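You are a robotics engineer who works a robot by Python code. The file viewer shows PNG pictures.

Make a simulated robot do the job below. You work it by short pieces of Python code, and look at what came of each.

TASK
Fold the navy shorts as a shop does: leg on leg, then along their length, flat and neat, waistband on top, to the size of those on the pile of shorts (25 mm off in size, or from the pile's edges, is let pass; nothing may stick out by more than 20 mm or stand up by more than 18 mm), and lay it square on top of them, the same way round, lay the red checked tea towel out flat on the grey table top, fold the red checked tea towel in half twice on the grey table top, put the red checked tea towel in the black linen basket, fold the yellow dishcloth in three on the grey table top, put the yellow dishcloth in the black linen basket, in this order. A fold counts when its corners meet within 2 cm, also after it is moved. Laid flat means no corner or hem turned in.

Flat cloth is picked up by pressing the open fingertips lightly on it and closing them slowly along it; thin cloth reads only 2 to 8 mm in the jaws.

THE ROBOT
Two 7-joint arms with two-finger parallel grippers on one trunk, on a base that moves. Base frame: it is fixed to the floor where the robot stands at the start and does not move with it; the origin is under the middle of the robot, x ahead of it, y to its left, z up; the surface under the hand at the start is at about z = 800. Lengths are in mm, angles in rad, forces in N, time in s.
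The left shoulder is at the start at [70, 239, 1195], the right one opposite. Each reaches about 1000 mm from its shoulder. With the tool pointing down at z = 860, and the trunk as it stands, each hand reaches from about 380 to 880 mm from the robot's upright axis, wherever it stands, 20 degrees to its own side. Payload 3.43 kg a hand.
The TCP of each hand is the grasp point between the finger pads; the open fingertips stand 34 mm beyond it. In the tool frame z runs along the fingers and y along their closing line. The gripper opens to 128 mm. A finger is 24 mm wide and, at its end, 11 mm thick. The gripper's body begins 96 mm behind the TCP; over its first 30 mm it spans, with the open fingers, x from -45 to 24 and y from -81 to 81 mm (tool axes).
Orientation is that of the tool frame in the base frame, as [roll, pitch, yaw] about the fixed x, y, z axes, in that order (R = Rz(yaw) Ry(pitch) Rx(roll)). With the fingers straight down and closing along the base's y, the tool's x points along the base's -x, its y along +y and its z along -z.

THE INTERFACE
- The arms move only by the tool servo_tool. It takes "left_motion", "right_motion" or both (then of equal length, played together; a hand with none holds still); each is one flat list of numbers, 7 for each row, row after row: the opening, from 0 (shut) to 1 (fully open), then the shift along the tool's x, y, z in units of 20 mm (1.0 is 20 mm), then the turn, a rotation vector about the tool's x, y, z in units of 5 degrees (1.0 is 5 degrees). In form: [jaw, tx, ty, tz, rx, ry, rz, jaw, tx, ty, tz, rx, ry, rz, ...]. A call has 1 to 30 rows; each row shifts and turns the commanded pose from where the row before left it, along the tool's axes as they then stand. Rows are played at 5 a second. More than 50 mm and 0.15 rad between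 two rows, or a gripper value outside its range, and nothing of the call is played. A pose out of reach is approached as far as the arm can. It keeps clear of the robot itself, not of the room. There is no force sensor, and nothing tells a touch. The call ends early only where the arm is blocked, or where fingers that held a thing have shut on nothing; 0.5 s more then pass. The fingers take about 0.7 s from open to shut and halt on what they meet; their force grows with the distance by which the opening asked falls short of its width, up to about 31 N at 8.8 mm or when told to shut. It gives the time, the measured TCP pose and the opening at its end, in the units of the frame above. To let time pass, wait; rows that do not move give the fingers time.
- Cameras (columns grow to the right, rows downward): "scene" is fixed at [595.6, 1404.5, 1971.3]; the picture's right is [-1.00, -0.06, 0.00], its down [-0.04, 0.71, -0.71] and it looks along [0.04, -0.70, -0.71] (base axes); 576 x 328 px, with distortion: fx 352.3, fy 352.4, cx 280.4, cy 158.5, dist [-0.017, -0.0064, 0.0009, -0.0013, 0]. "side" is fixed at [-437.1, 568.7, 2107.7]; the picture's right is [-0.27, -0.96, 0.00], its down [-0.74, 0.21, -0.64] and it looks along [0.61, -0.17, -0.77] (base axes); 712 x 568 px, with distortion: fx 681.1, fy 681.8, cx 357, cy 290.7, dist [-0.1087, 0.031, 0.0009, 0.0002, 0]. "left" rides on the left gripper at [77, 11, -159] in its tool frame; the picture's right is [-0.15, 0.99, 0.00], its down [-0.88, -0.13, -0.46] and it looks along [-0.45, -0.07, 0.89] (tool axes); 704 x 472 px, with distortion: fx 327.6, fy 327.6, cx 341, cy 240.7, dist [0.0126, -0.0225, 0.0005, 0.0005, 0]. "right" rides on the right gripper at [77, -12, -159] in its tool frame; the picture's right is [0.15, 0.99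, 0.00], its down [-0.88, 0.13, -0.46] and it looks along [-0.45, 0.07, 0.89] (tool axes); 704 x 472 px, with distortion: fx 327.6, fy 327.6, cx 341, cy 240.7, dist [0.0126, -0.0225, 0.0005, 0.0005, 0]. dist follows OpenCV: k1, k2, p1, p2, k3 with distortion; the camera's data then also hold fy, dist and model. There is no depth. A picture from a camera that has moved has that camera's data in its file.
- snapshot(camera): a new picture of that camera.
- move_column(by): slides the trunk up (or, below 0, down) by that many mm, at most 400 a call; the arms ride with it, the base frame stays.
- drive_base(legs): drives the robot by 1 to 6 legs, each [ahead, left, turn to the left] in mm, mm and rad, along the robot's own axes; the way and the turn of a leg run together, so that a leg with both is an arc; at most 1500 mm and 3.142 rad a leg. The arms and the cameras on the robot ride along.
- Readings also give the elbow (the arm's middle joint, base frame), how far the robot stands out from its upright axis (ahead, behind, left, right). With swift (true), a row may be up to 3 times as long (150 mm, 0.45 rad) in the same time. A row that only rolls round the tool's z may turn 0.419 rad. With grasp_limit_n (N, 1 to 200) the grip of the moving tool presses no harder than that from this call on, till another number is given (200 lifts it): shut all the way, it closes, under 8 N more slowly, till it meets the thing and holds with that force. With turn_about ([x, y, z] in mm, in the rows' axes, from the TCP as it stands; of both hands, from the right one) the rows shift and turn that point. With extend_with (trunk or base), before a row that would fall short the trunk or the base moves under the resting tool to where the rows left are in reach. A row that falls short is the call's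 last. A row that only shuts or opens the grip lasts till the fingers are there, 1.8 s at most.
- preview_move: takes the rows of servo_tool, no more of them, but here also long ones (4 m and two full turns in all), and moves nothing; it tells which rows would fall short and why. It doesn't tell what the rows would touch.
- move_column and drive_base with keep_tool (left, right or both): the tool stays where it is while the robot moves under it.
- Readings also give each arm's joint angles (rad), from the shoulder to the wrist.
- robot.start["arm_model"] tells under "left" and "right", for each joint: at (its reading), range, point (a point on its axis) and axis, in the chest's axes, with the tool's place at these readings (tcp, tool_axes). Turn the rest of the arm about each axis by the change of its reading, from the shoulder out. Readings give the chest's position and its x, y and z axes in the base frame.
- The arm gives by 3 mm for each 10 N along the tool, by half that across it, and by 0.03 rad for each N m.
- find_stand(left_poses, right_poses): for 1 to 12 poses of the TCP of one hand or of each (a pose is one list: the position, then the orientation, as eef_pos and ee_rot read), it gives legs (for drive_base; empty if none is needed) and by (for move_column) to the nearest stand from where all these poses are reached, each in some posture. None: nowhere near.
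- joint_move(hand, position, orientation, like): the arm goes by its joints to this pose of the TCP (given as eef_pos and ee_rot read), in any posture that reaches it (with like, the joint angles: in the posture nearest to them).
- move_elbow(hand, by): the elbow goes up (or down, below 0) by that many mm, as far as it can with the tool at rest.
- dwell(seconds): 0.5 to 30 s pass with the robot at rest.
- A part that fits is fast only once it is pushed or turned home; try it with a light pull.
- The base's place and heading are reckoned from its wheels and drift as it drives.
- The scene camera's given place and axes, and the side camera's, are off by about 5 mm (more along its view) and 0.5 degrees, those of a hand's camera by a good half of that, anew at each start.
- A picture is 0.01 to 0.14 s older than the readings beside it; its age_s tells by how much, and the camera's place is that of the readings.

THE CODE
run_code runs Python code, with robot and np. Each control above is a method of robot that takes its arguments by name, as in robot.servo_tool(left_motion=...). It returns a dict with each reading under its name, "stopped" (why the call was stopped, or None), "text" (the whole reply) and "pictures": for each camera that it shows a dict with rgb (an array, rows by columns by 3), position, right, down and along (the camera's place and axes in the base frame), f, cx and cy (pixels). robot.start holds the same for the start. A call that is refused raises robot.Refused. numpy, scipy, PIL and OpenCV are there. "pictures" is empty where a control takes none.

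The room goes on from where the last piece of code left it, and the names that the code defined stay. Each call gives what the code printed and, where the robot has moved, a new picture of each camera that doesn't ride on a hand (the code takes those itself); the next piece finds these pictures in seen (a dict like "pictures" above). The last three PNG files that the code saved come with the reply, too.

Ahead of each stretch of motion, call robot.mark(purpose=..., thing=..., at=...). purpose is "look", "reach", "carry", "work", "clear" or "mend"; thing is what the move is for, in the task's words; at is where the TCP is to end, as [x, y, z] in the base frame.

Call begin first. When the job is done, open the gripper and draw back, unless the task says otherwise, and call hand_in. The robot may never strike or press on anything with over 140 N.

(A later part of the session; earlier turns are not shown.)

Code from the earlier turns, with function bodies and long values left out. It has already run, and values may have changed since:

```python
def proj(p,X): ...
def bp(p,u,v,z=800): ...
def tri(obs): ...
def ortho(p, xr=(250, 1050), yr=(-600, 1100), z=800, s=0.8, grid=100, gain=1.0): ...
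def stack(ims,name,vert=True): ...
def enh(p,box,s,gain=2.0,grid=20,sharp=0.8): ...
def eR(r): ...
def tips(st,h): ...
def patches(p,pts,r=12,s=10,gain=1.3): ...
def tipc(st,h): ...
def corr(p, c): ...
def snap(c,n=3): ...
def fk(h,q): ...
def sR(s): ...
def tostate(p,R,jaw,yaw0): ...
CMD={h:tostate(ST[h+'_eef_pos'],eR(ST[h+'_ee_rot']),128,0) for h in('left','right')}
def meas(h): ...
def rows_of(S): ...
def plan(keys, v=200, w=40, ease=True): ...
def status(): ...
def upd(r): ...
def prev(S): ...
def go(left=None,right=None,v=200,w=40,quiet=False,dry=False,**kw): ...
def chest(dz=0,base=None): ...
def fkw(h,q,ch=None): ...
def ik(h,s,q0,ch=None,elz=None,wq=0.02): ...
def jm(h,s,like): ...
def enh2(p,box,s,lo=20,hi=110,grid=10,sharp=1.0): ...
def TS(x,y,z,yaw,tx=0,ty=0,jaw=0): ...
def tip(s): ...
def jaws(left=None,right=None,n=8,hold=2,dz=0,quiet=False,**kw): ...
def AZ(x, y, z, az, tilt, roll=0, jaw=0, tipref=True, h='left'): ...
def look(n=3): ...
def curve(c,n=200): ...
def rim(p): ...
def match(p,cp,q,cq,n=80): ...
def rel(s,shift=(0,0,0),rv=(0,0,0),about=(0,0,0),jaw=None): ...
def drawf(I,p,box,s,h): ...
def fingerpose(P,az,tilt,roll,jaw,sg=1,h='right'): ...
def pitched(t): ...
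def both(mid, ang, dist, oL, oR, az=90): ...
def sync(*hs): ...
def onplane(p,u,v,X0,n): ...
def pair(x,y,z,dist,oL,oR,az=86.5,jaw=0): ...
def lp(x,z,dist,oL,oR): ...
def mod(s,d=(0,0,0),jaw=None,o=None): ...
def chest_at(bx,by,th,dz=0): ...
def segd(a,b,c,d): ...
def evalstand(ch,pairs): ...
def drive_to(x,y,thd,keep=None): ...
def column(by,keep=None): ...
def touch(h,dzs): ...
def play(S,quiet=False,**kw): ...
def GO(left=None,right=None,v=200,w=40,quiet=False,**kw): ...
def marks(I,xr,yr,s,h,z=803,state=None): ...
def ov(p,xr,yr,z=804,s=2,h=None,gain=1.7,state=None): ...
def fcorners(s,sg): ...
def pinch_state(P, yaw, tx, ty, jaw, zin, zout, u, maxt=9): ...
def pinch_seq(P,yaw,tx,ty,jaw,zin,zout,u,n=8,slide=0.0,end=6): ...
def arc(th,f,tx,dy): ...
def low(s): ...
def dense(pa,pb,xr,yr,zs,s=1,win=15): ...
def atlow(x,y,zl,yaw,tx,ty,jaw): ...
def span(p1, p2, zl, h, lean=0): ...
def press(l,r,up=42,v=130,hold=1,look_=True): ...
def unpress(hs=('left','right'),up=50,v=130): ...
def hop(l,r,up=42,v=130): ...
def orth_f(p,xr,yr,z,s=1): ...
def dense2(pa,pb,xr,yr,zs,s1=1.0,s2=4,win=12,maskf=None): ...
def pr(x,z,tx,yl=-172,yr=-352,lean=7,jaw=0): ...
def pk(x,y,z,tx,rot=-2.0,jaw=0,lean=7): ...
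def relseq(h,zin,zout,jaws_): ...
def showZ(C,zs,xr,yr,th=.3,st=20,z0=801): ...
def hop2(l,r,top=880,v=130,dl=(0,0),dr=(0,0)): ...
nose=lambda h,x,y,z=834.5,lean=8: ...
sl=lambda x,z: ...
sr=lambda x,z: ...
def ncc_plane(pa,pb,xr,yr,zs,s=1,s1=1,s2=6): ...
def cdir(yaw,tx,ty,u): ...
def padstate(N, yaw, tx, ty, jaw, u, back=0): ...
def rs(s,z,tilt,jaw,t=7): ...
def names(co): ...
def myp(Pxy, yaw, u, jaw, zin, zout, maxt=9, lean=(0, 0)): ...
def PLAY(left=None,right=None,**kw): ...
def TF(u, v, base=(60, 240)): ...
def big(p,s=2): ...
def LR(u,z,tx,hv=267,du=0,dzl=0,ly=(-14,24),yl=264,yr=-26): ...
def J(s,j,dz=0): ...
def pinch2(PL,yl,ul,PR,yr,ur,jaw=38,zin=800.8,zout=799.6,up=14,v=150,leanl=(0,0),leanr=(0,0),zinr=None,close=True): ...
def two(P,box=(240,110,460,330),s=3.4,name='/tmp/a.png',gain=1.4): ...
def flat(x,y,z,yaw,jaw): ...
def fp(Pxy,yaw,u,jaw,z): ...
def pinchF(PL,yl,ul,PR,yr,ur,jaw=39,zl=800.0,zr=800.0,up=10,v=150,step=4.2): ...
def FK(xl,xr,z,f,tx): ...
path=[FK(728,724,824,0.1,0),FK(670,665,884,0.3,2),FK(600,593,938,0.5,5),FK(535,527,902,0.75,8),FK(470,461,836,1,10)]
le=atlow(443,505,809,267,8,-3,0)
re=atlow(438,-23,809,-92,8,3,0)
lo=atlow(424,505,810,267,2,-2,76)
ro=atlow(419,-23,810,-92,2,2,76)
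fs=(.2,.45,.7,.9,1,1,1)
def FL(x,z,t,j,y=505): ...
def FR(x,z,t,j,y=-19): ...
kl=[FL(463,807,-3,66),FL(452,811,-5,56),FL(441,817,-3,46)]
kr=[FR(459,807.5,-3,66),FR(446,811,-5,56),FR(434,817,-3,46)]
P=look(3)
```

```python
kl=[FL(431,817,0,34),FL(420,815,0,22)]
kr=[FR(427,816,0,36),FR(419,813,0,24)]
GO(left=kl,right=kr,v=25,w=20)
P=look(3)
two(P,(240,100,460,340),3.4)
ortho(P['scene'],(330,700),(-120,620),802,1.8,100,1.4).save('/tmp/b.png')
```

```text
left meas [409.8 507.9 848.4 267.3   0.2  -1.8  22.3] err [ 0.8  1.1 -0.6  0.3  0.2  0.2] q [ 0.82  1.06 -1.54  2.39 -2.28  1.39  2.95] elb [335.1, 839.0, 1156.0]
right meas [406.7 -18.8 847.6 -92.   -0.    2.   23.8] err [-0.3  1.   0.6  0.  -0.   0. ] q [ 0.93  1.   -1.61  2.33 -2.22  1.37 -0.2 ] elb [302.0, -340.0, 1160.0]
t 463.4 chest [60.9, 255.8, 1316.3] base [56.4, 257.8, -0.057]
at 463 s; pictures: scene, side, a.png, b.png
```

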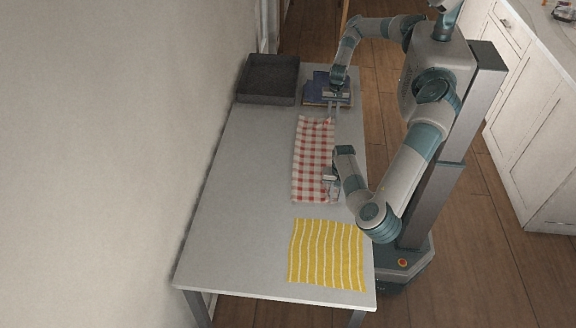

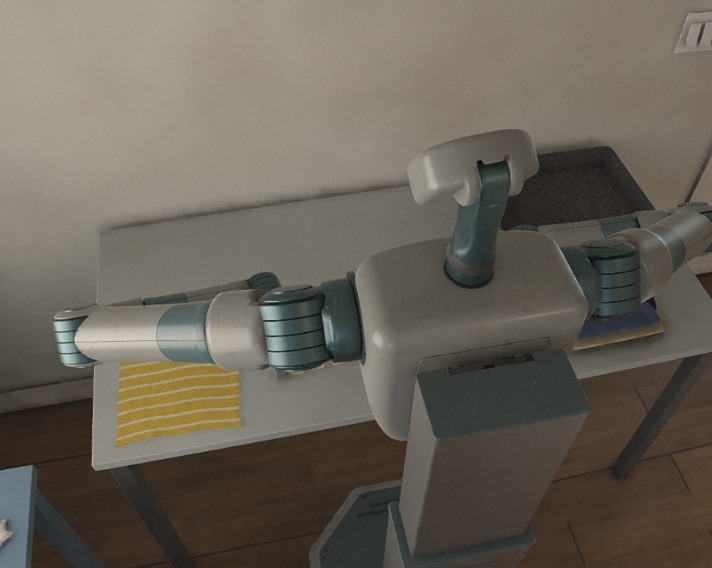

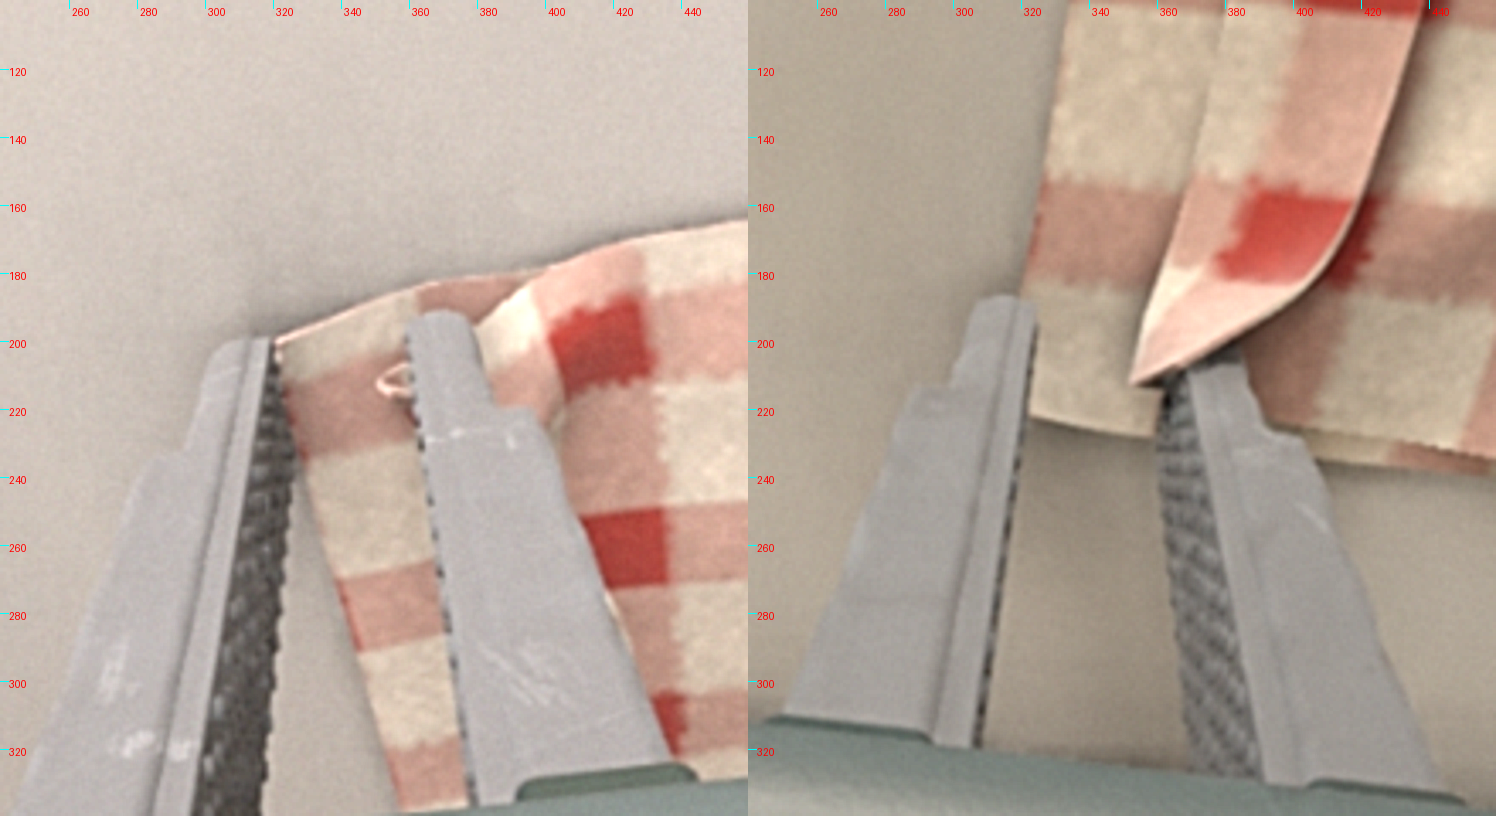

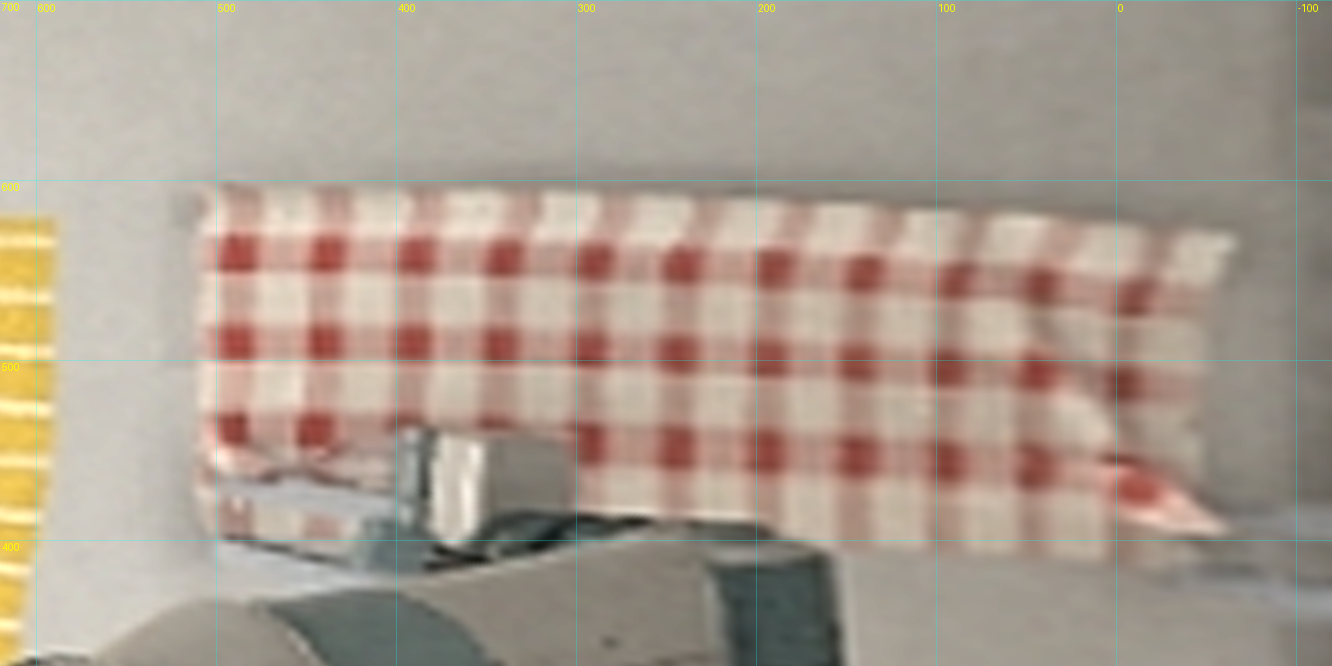

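```python
P=look(6)
stack([enh(P['left'],(330,170,430,290),7.5,gain=1.3,grid=10),enh(P['right'],(330,150,430,270),7.5,gain=1.3,grid=10)],'/tmp/a.png',vert=False)
stack([enh(P['scene'],(312,180,348,212),20,gain=1.3,grid=10),enh(P['scene'],(312,102,348,134),20,gain=1.5,grid=10)],'/tmp/b.png',vert=False)
for z in (805,815,825,835): print(z,bp(P['left'],350,212,z),bp(P['right'],352,212,z))
```

```text
805 [415.44 501.85 805.  ] [413.62 -21.99 805.  ]
815 [415.89 506.34 815.  ] [412.84 -18.33 815.  ]
825 [416.34 510.83 825.  ] [412.06 -14.68 825.  ]
835 [416.79 515.32 835.  ] [411.28 -11.03 835.  ]
at 463 s; pictures: a.png, b.png
```

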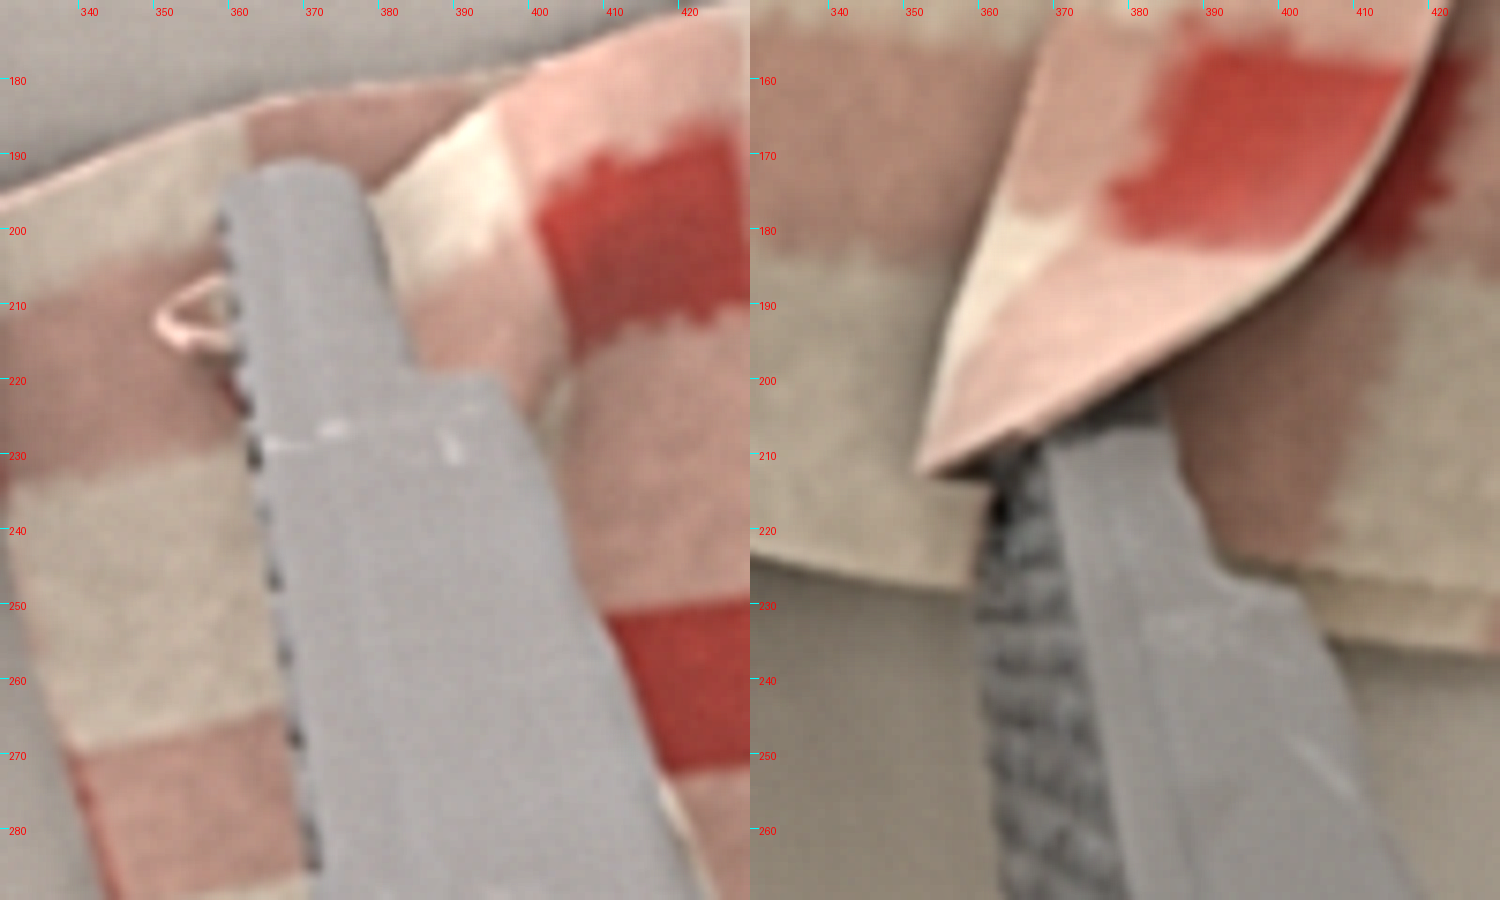

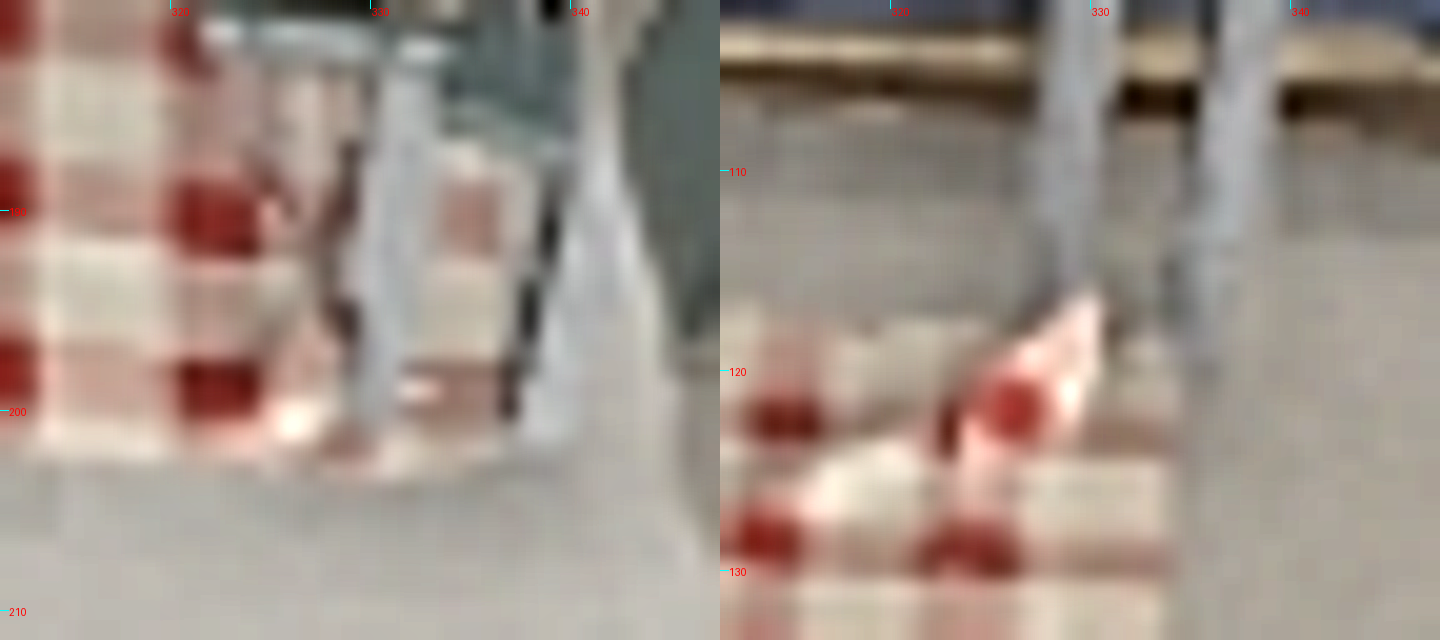

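```python
GO(right=[FR(416,810,0,16,y=-10)],v=20,w=20,quiet=True)
P=look(3); a=enh(P['right'],(290,130,440,280),5,gain=1.3,grid=10)
q=[FR(416,810,0,j,y=-10) for j in (11,6,2)]
PLAY(right=q+[J(q[-1],0)])
P=look(3); b=enh(P['right'],(290,130,440,280),5,gain=1.3,grid=10)
stack([a,b],'/tmp/a.png',vert=False)
```

```text
left meas [409.7 507.8 848.8 267.2   0.1  -1.9  22.3] err [ 0.7  1.  -0.2  0.2  0.1  0.1] q [ 0.82  1.06 -1.54  2.39 -2.28  1.39  2.95] elb [335.1, 839.0, 1156.0]
right meas [415.1  -9.8 844.2 -92.    0.1   2.    1.8] err [0.1 1.4 0.2 0.  0.1 0. ] q [ 0.94  0.96 -1.62  2.3  -2.22  1.37 -0.19] elb [313.0, -332.0, 1157.0]
t 465.6 chest [61.0, 255.8, 1316.9] base [56.3, 257.8, -0.057]
at 466 s; pictures: scene, side, a.png
```

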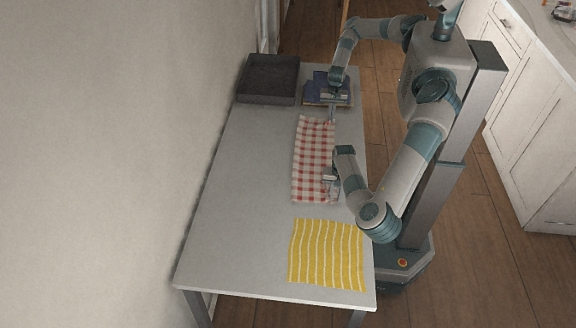

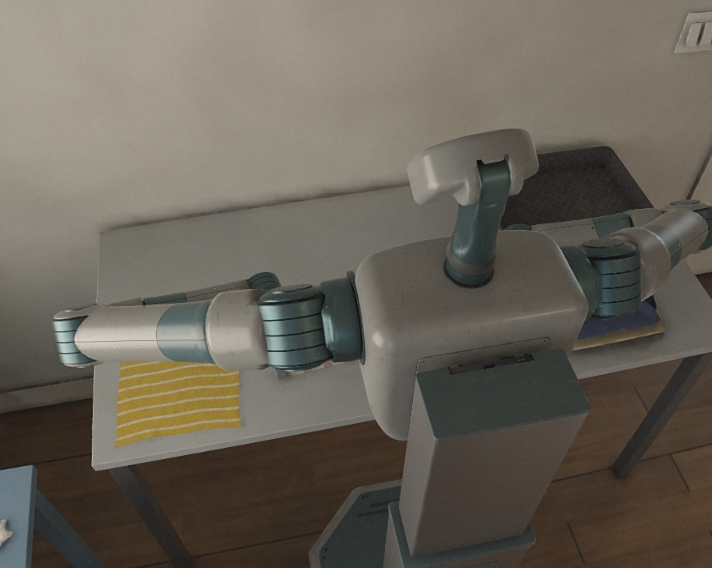

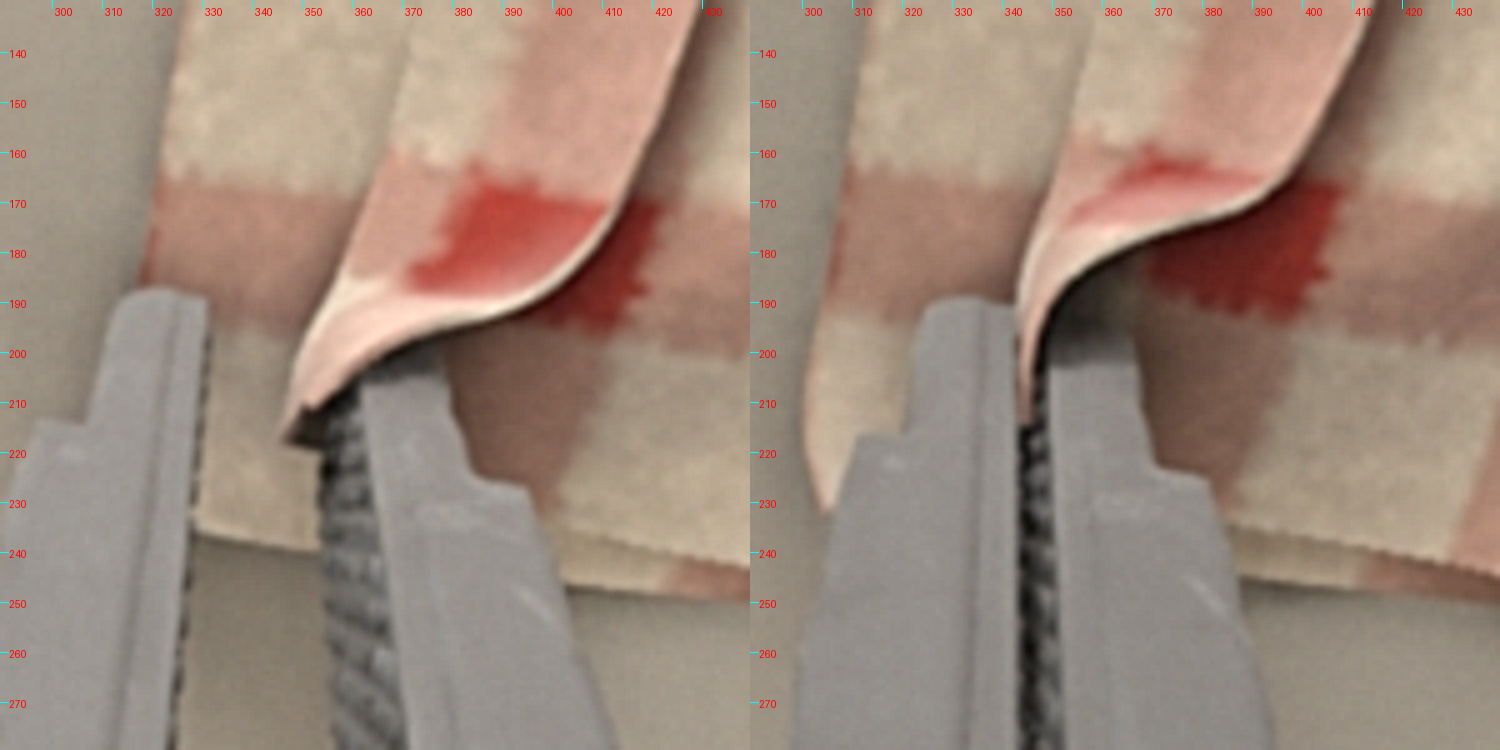

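```python
GO(left=[FL(424,828,0,24),FL(450,845,0,30)],right=[TS(412,-30,820,-92,2,6,0),TS(408,-43,838,-92,4,12,0)],v=40,w=25)
P=look(3)
stack([big(P['left'],1),big(P['right'],1)],'/tmp/a.png',vert=False)
stack([ortho(P['left'],(360,620),(400,560),802,4,20,1.4),ortho(P['right'],(360,620),(-80,80),802,4,20,1.4)],'/tmp/c.png',vert=False)
ortho(P['scene'],(330,700),(-120,620),802,1.8,100,1.4).save('/tmp/b.png')
```

```text
left meas [435.8 507.4 878.7 267.2   0.1  -1.9  29.5] err [ 0.8  0.4 -0.3  0.2  0.1  0.1] q [ 0.89  1.06 -1.48  2.38 -2.16  1.43  2.92] elb [347.0, 838.0, 1170.0]
right meas [405.8 -49.3 871.8 -91.8   4.   12.3   1.8] err [0.2 0.8 0.6 0.2 0.  0.3] q [ 0.92  1.21 -1.58  2.35 -2.16  1.09 -0.38] elb [236.0, -384.0, 1207.0]
t 467.7 chest [60.8, 255.5, 1316.8] base [56.4, 257.8, -0.057]
at 468 s; pictures: scene, side, a.png, c.png, b.png
```

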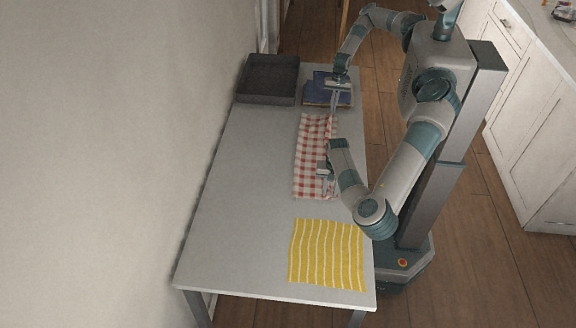

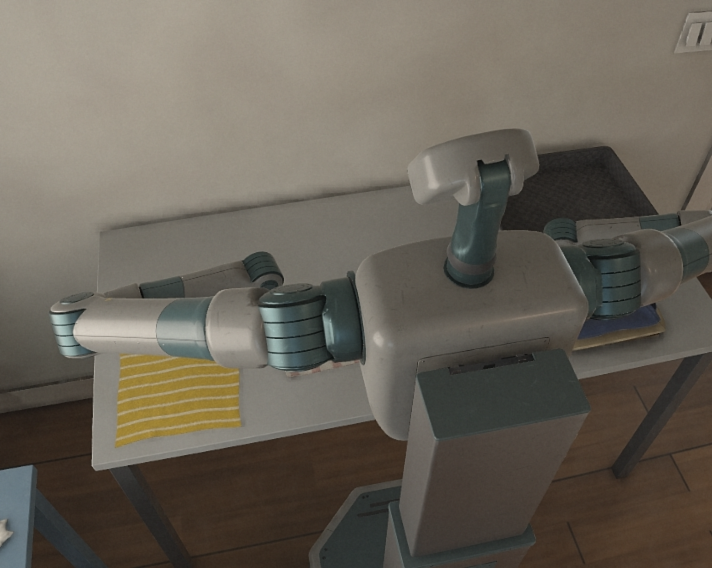

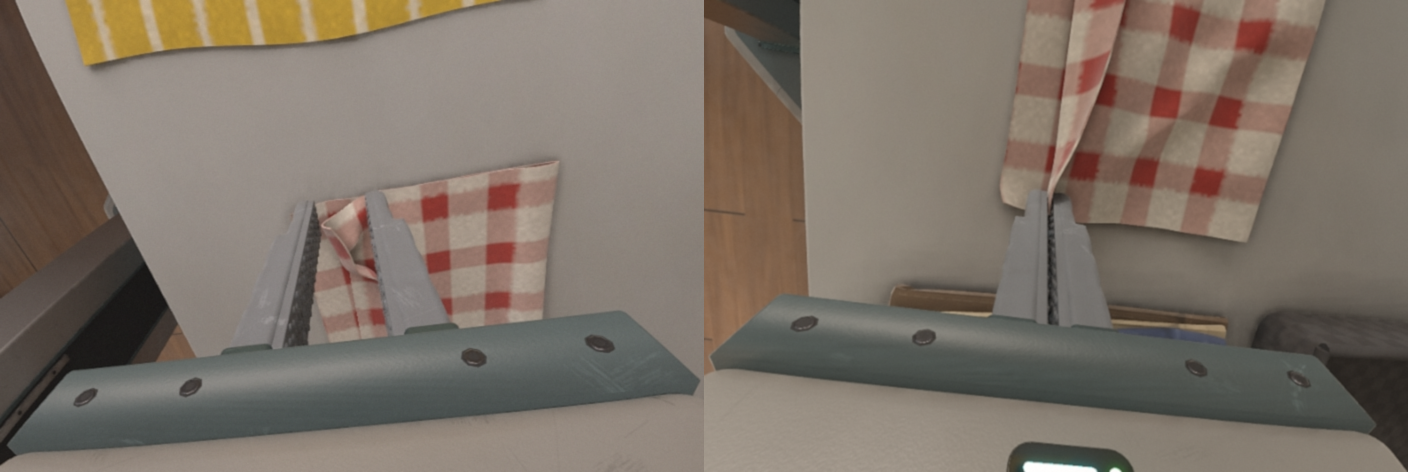

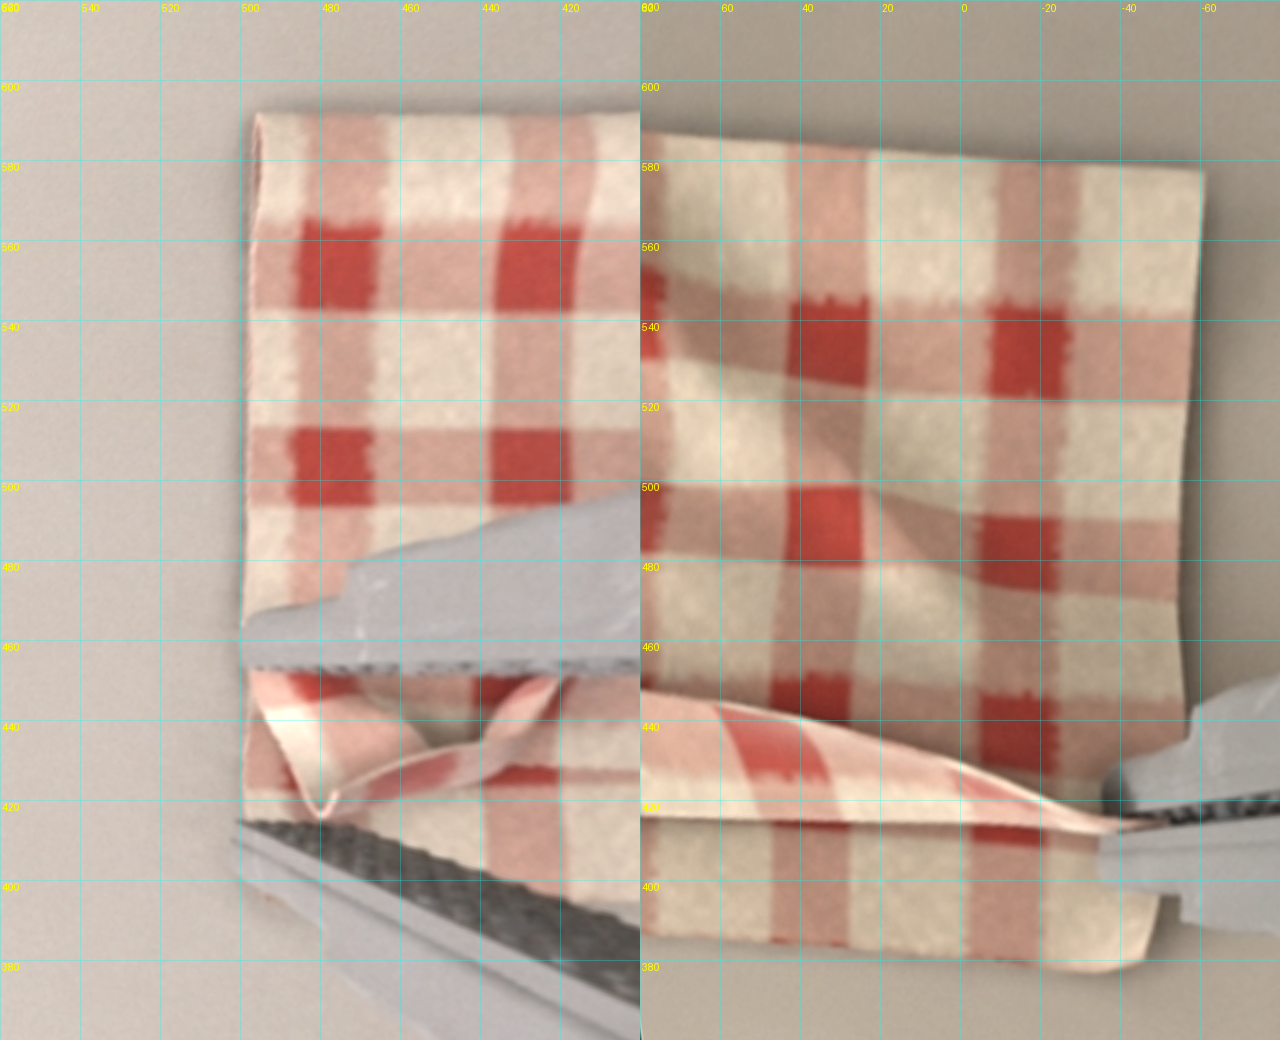

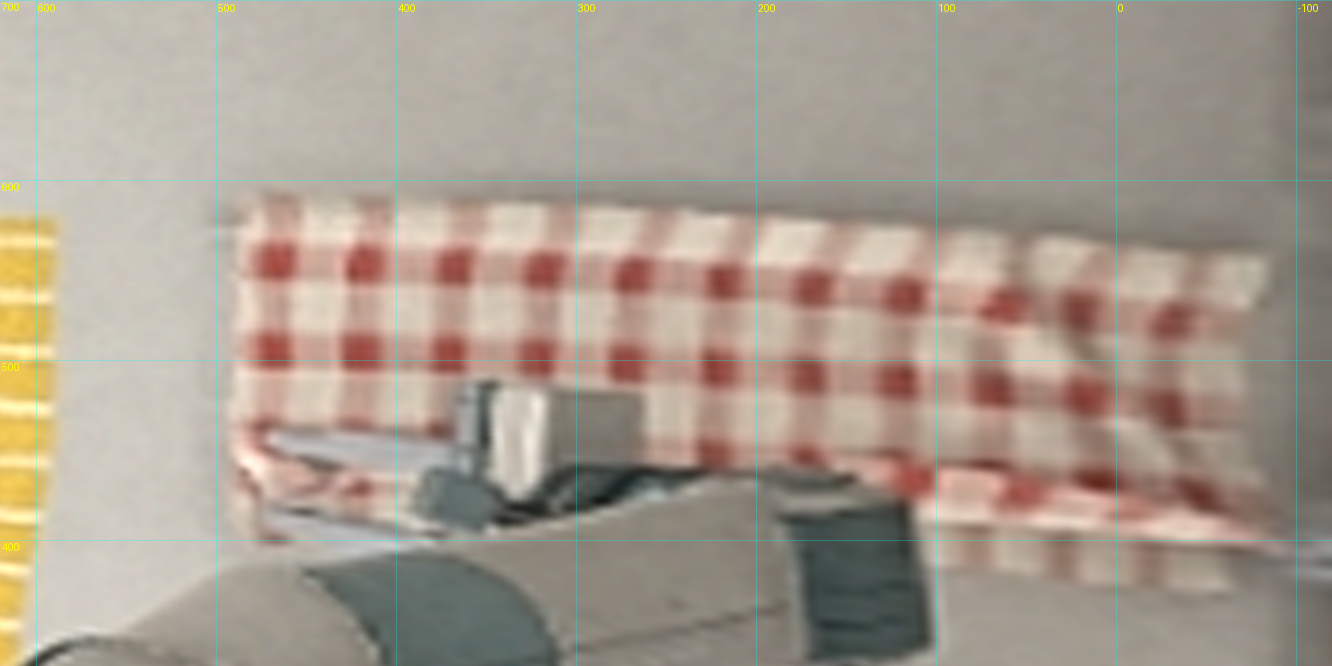

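```python
P=look(6)
stack([enh(P['left'],(300,175,410,300),7,gain=1.3,grid=10),enh(P['scene'],(312,176,348,212),22,gain=1.3,grid=10)],'/tmp/a.png',vert=False)
for px in ((323,223),(333,228),(350,262),(365,196)):
  print(px,[np.round(bp(P['left'],*px,z)[:2],0).tolist() for z in (805,815,825,835)])
for z in (805,815,825,835): print(z,proj(P['scene'],bp(P['left'],323,223,z)-np.array([-2,10,0])))
```

```text
(323, 223) [[418.0, 483.0], [420.0, 488.0], [421.0, 492.0], [422.0, 497.0]]
(333, 228) [[425.0, 477.0], [426.0, 482.0], [427.0, 487.0], [428.0, 492.0]]
(350, 262) [[432.0, 444.0], [433.0, 450.0], [434.0, 457.0], [434.0, 463.0]]
(365, 196) [[453.0, 498.0], [453.0, 502.0], [453.0, 506.0], [453.0, 510.0]]
805 [332.31 195.71]
815 [332.29 195.09]
825 [332.27 194.46]
835 [332.25 193.83]
at 468 s; pictures: a.png
```

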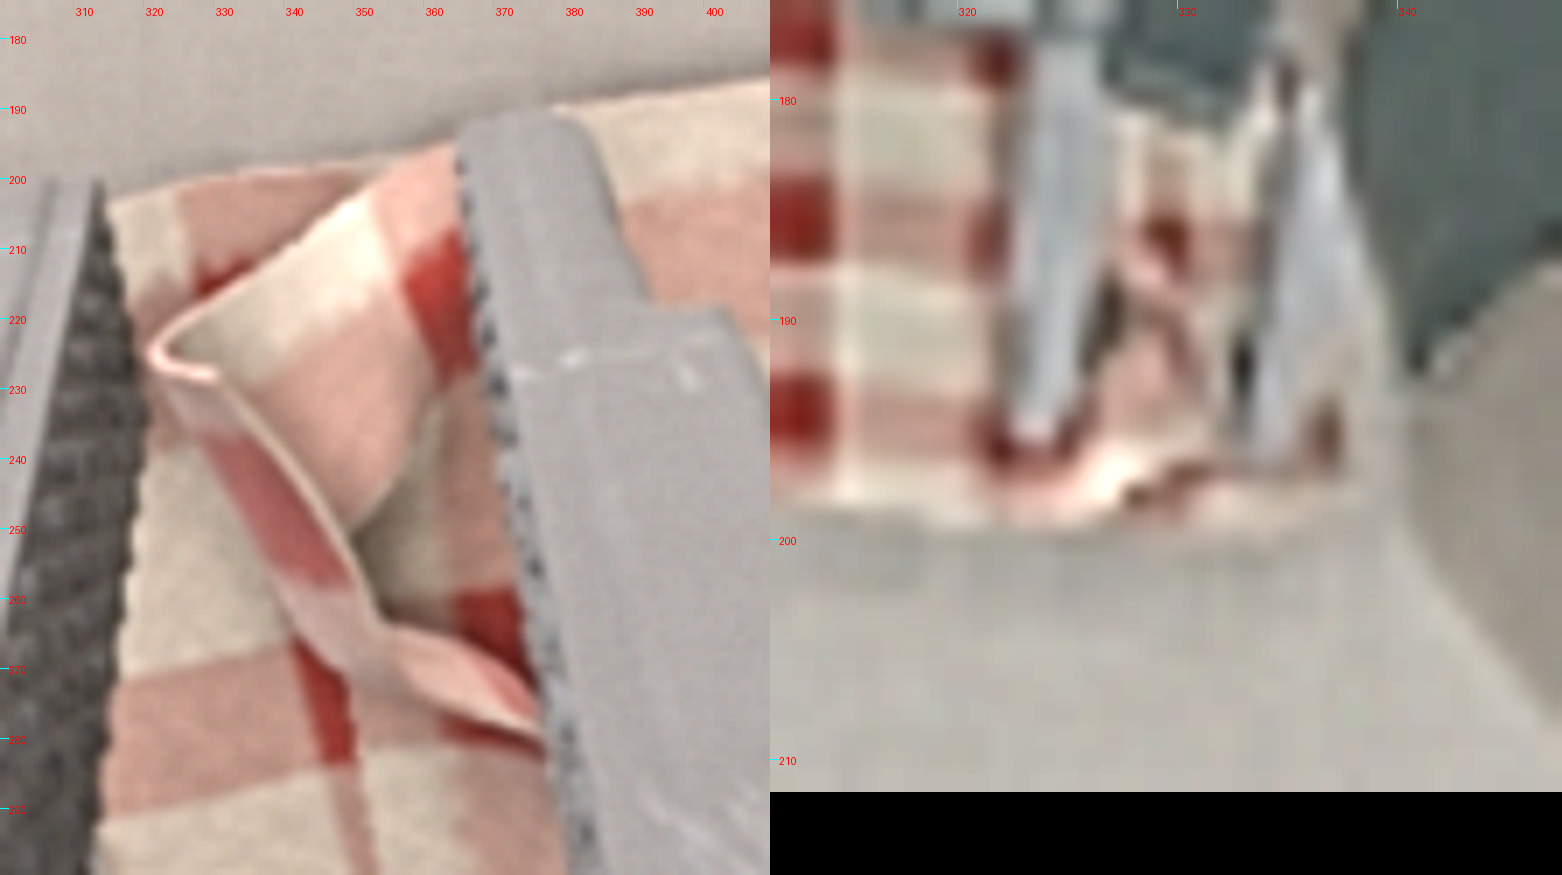

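```python
GO(left=[FL(438,841,0,32,y=481),FL(435,813,0,30,y=480)],v=35,w=25,quiet=True)
P=look(4)
stack([enh(P['left'],(290,160,420,300),6,gain=1.3,grid=10),enh(P['scene'],(312,176,348,212),22,gain=1.3,grid=10)],'/tmp/a.png',vert=False)
```

```text
at 470 s; pictures: scene, side, a.png
```

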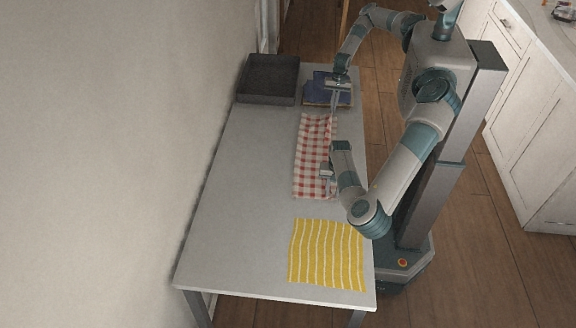

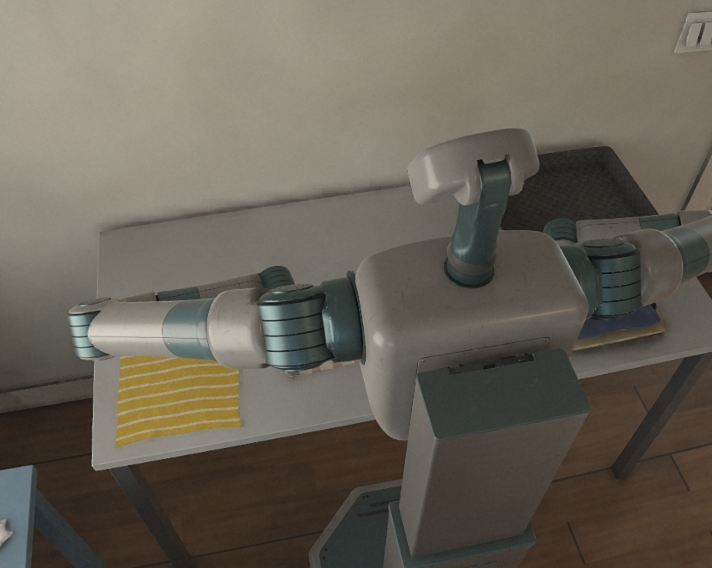

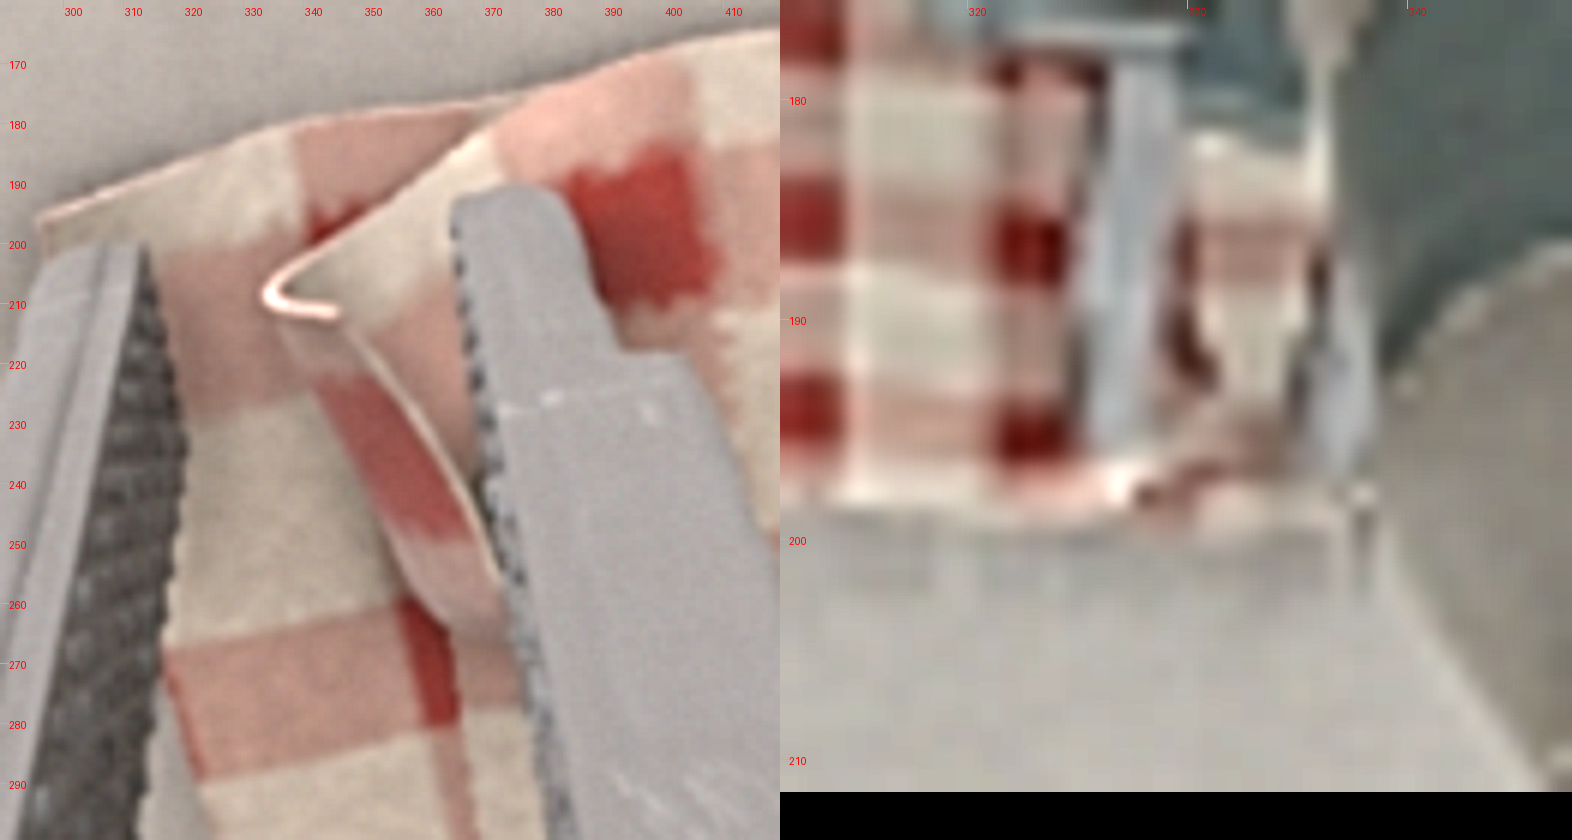

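```python
for px in ((334,208),(344,211.5),(370,254)):
  print(px,[np.round(bp(P['left'],*px,z)[:2],0).tolist() for z in (805,815,825,835)])
print(tip(meas('left')))
```

```text
(334, 208) [[417.0, 482.0], [418.0, 487.0], [419.0, 491.0], [420.0, 495.0]]
(344, 211.5) [[423.0, 479.0], [423.0, 483.0], [424.0, 488.0], [425.0, 492.0]]
(370, 254) [[434.0, 444.0], [434.0, 450.0], [434.0, 456.0], [435.0, 462.0]]
[420.83 481.65 812.52]
at 470 s; pictures: none, as the robot has not moved
```

```python
q=[FL(x,z,0,j,y=479) for x,z,j in ((433,811.5,27),(429,810.5,20),(425.5,810,13),(423,810,7),(421,810,2))]
PLAY(left=q+[J(q[-1],0)])
P=look(4)
stack([enh(P['left'],(290,160,420,300),6,gain=1.3,grid=10),enh(P['scene'],(312,176,348,212),22,gain=1.3,grid=10)],'/tmp/a.png',vert=False)
```

```text
left meas [420.6 480.9 843.9 267.2  -0.2  -2.2   1.8] err [ 0.6  0.7 -0.1  0.2 -0.2 -0.2] q [ 0.83  0.98 -1.52  2.35 -2.26  1.42  2.98] elb [355.0, 818.0, 1139.0]
right meas [405.6 -49.  871.7 -91.9   4.   12.2   1.8] err [-0.   1.1  0.5  0.1  0.   0.2] q [ 0.92  1.21 -1.58  2.35 -2.17  1.09 -0.37] elb [237.0, -383.9, 1207.0]
t 476.4 chest [60.8, 255.3, 1317.2] base [56.3, 257.8, -0.057]
at 476 s; pictures: scene, side, a.png
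```

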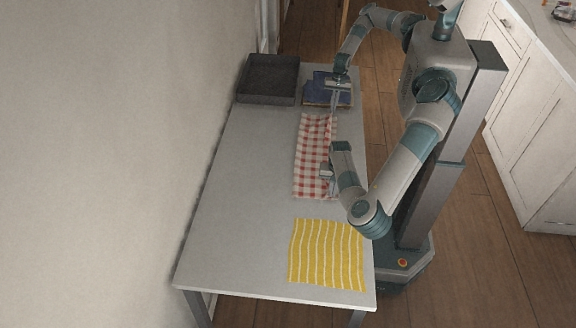

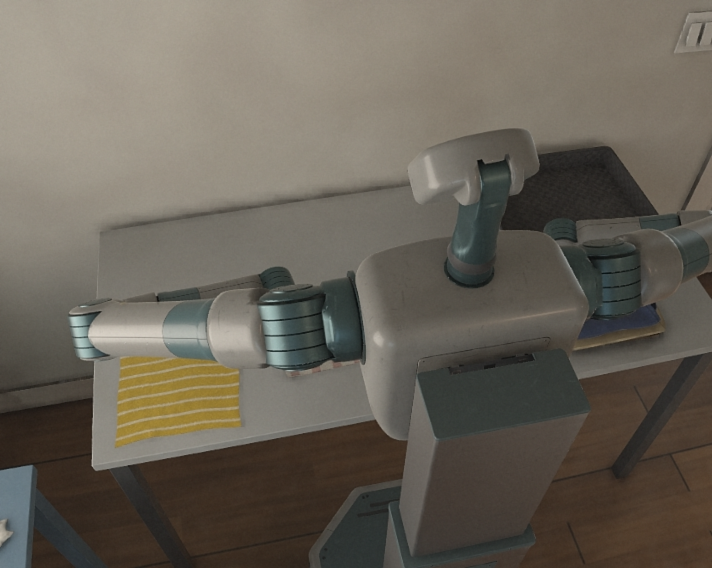

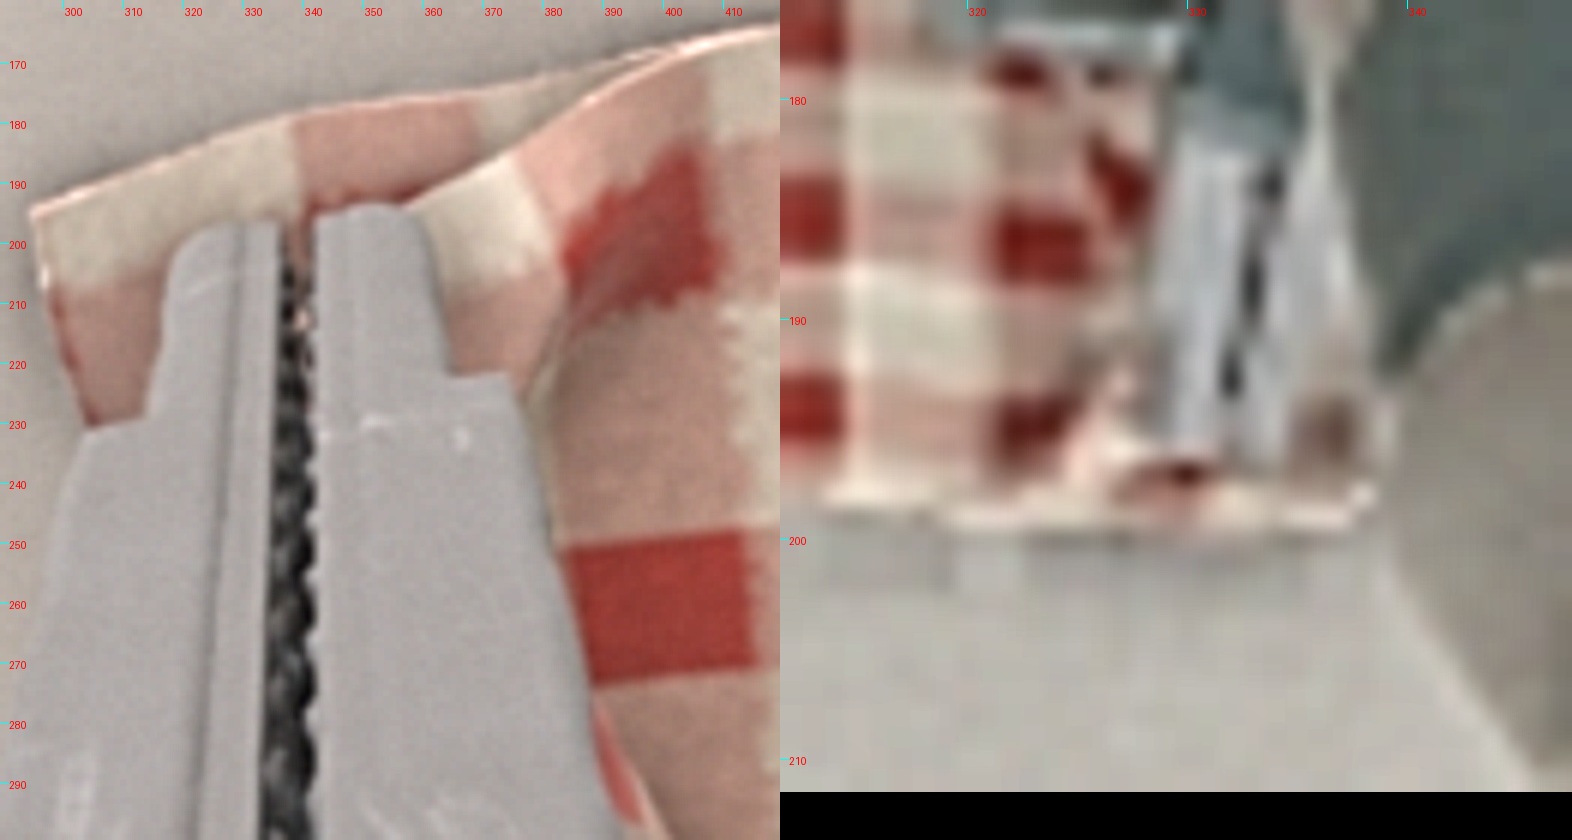

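```python
GO(left=[TS(432,484,842,267,0,-8,0),TS(475,487,892,266,3,-14,0)],right=[TS(422,-42,850,-92,3,22,0),TS(462,-42,892,-92,3,32,0)],v=70,w=30)
P=look(3)
stack([big(P['left'],1),big(P['right'],1)],'/tmp/a.png',vert=False)
enh(P['scene'],(280,95,370,215),9,gain=1.4,grid=20).save('/tmp/b.png')
```

```text
left meas [474.3 496.  924.5 266.2   3.  -13.9   1.8] err [ 1.1  0.8 -0.4  0.2 -0.   0.1] q [ 0.95  1.16 -1.4   2.36 -2.    1.22  2.76] elb [328.0, 861.0, 1205.0]
right meas [460.6 -59.  921.1 -92.3   3.   31.7   1.8] err [ 0.3  1.   0.3 -0.3 -0.  -0.3] q [ 0.98  1.3  -1.48  2.14 -1.54  0.84 -0.92] elb [212.0, -398.0, 1239.0]
t 478.6 chest [61.0, 255.4, 1316.1] base [56.4, 257.8, -0.057]
at 479 s; pictures: scene, side, a.png, b.png
```

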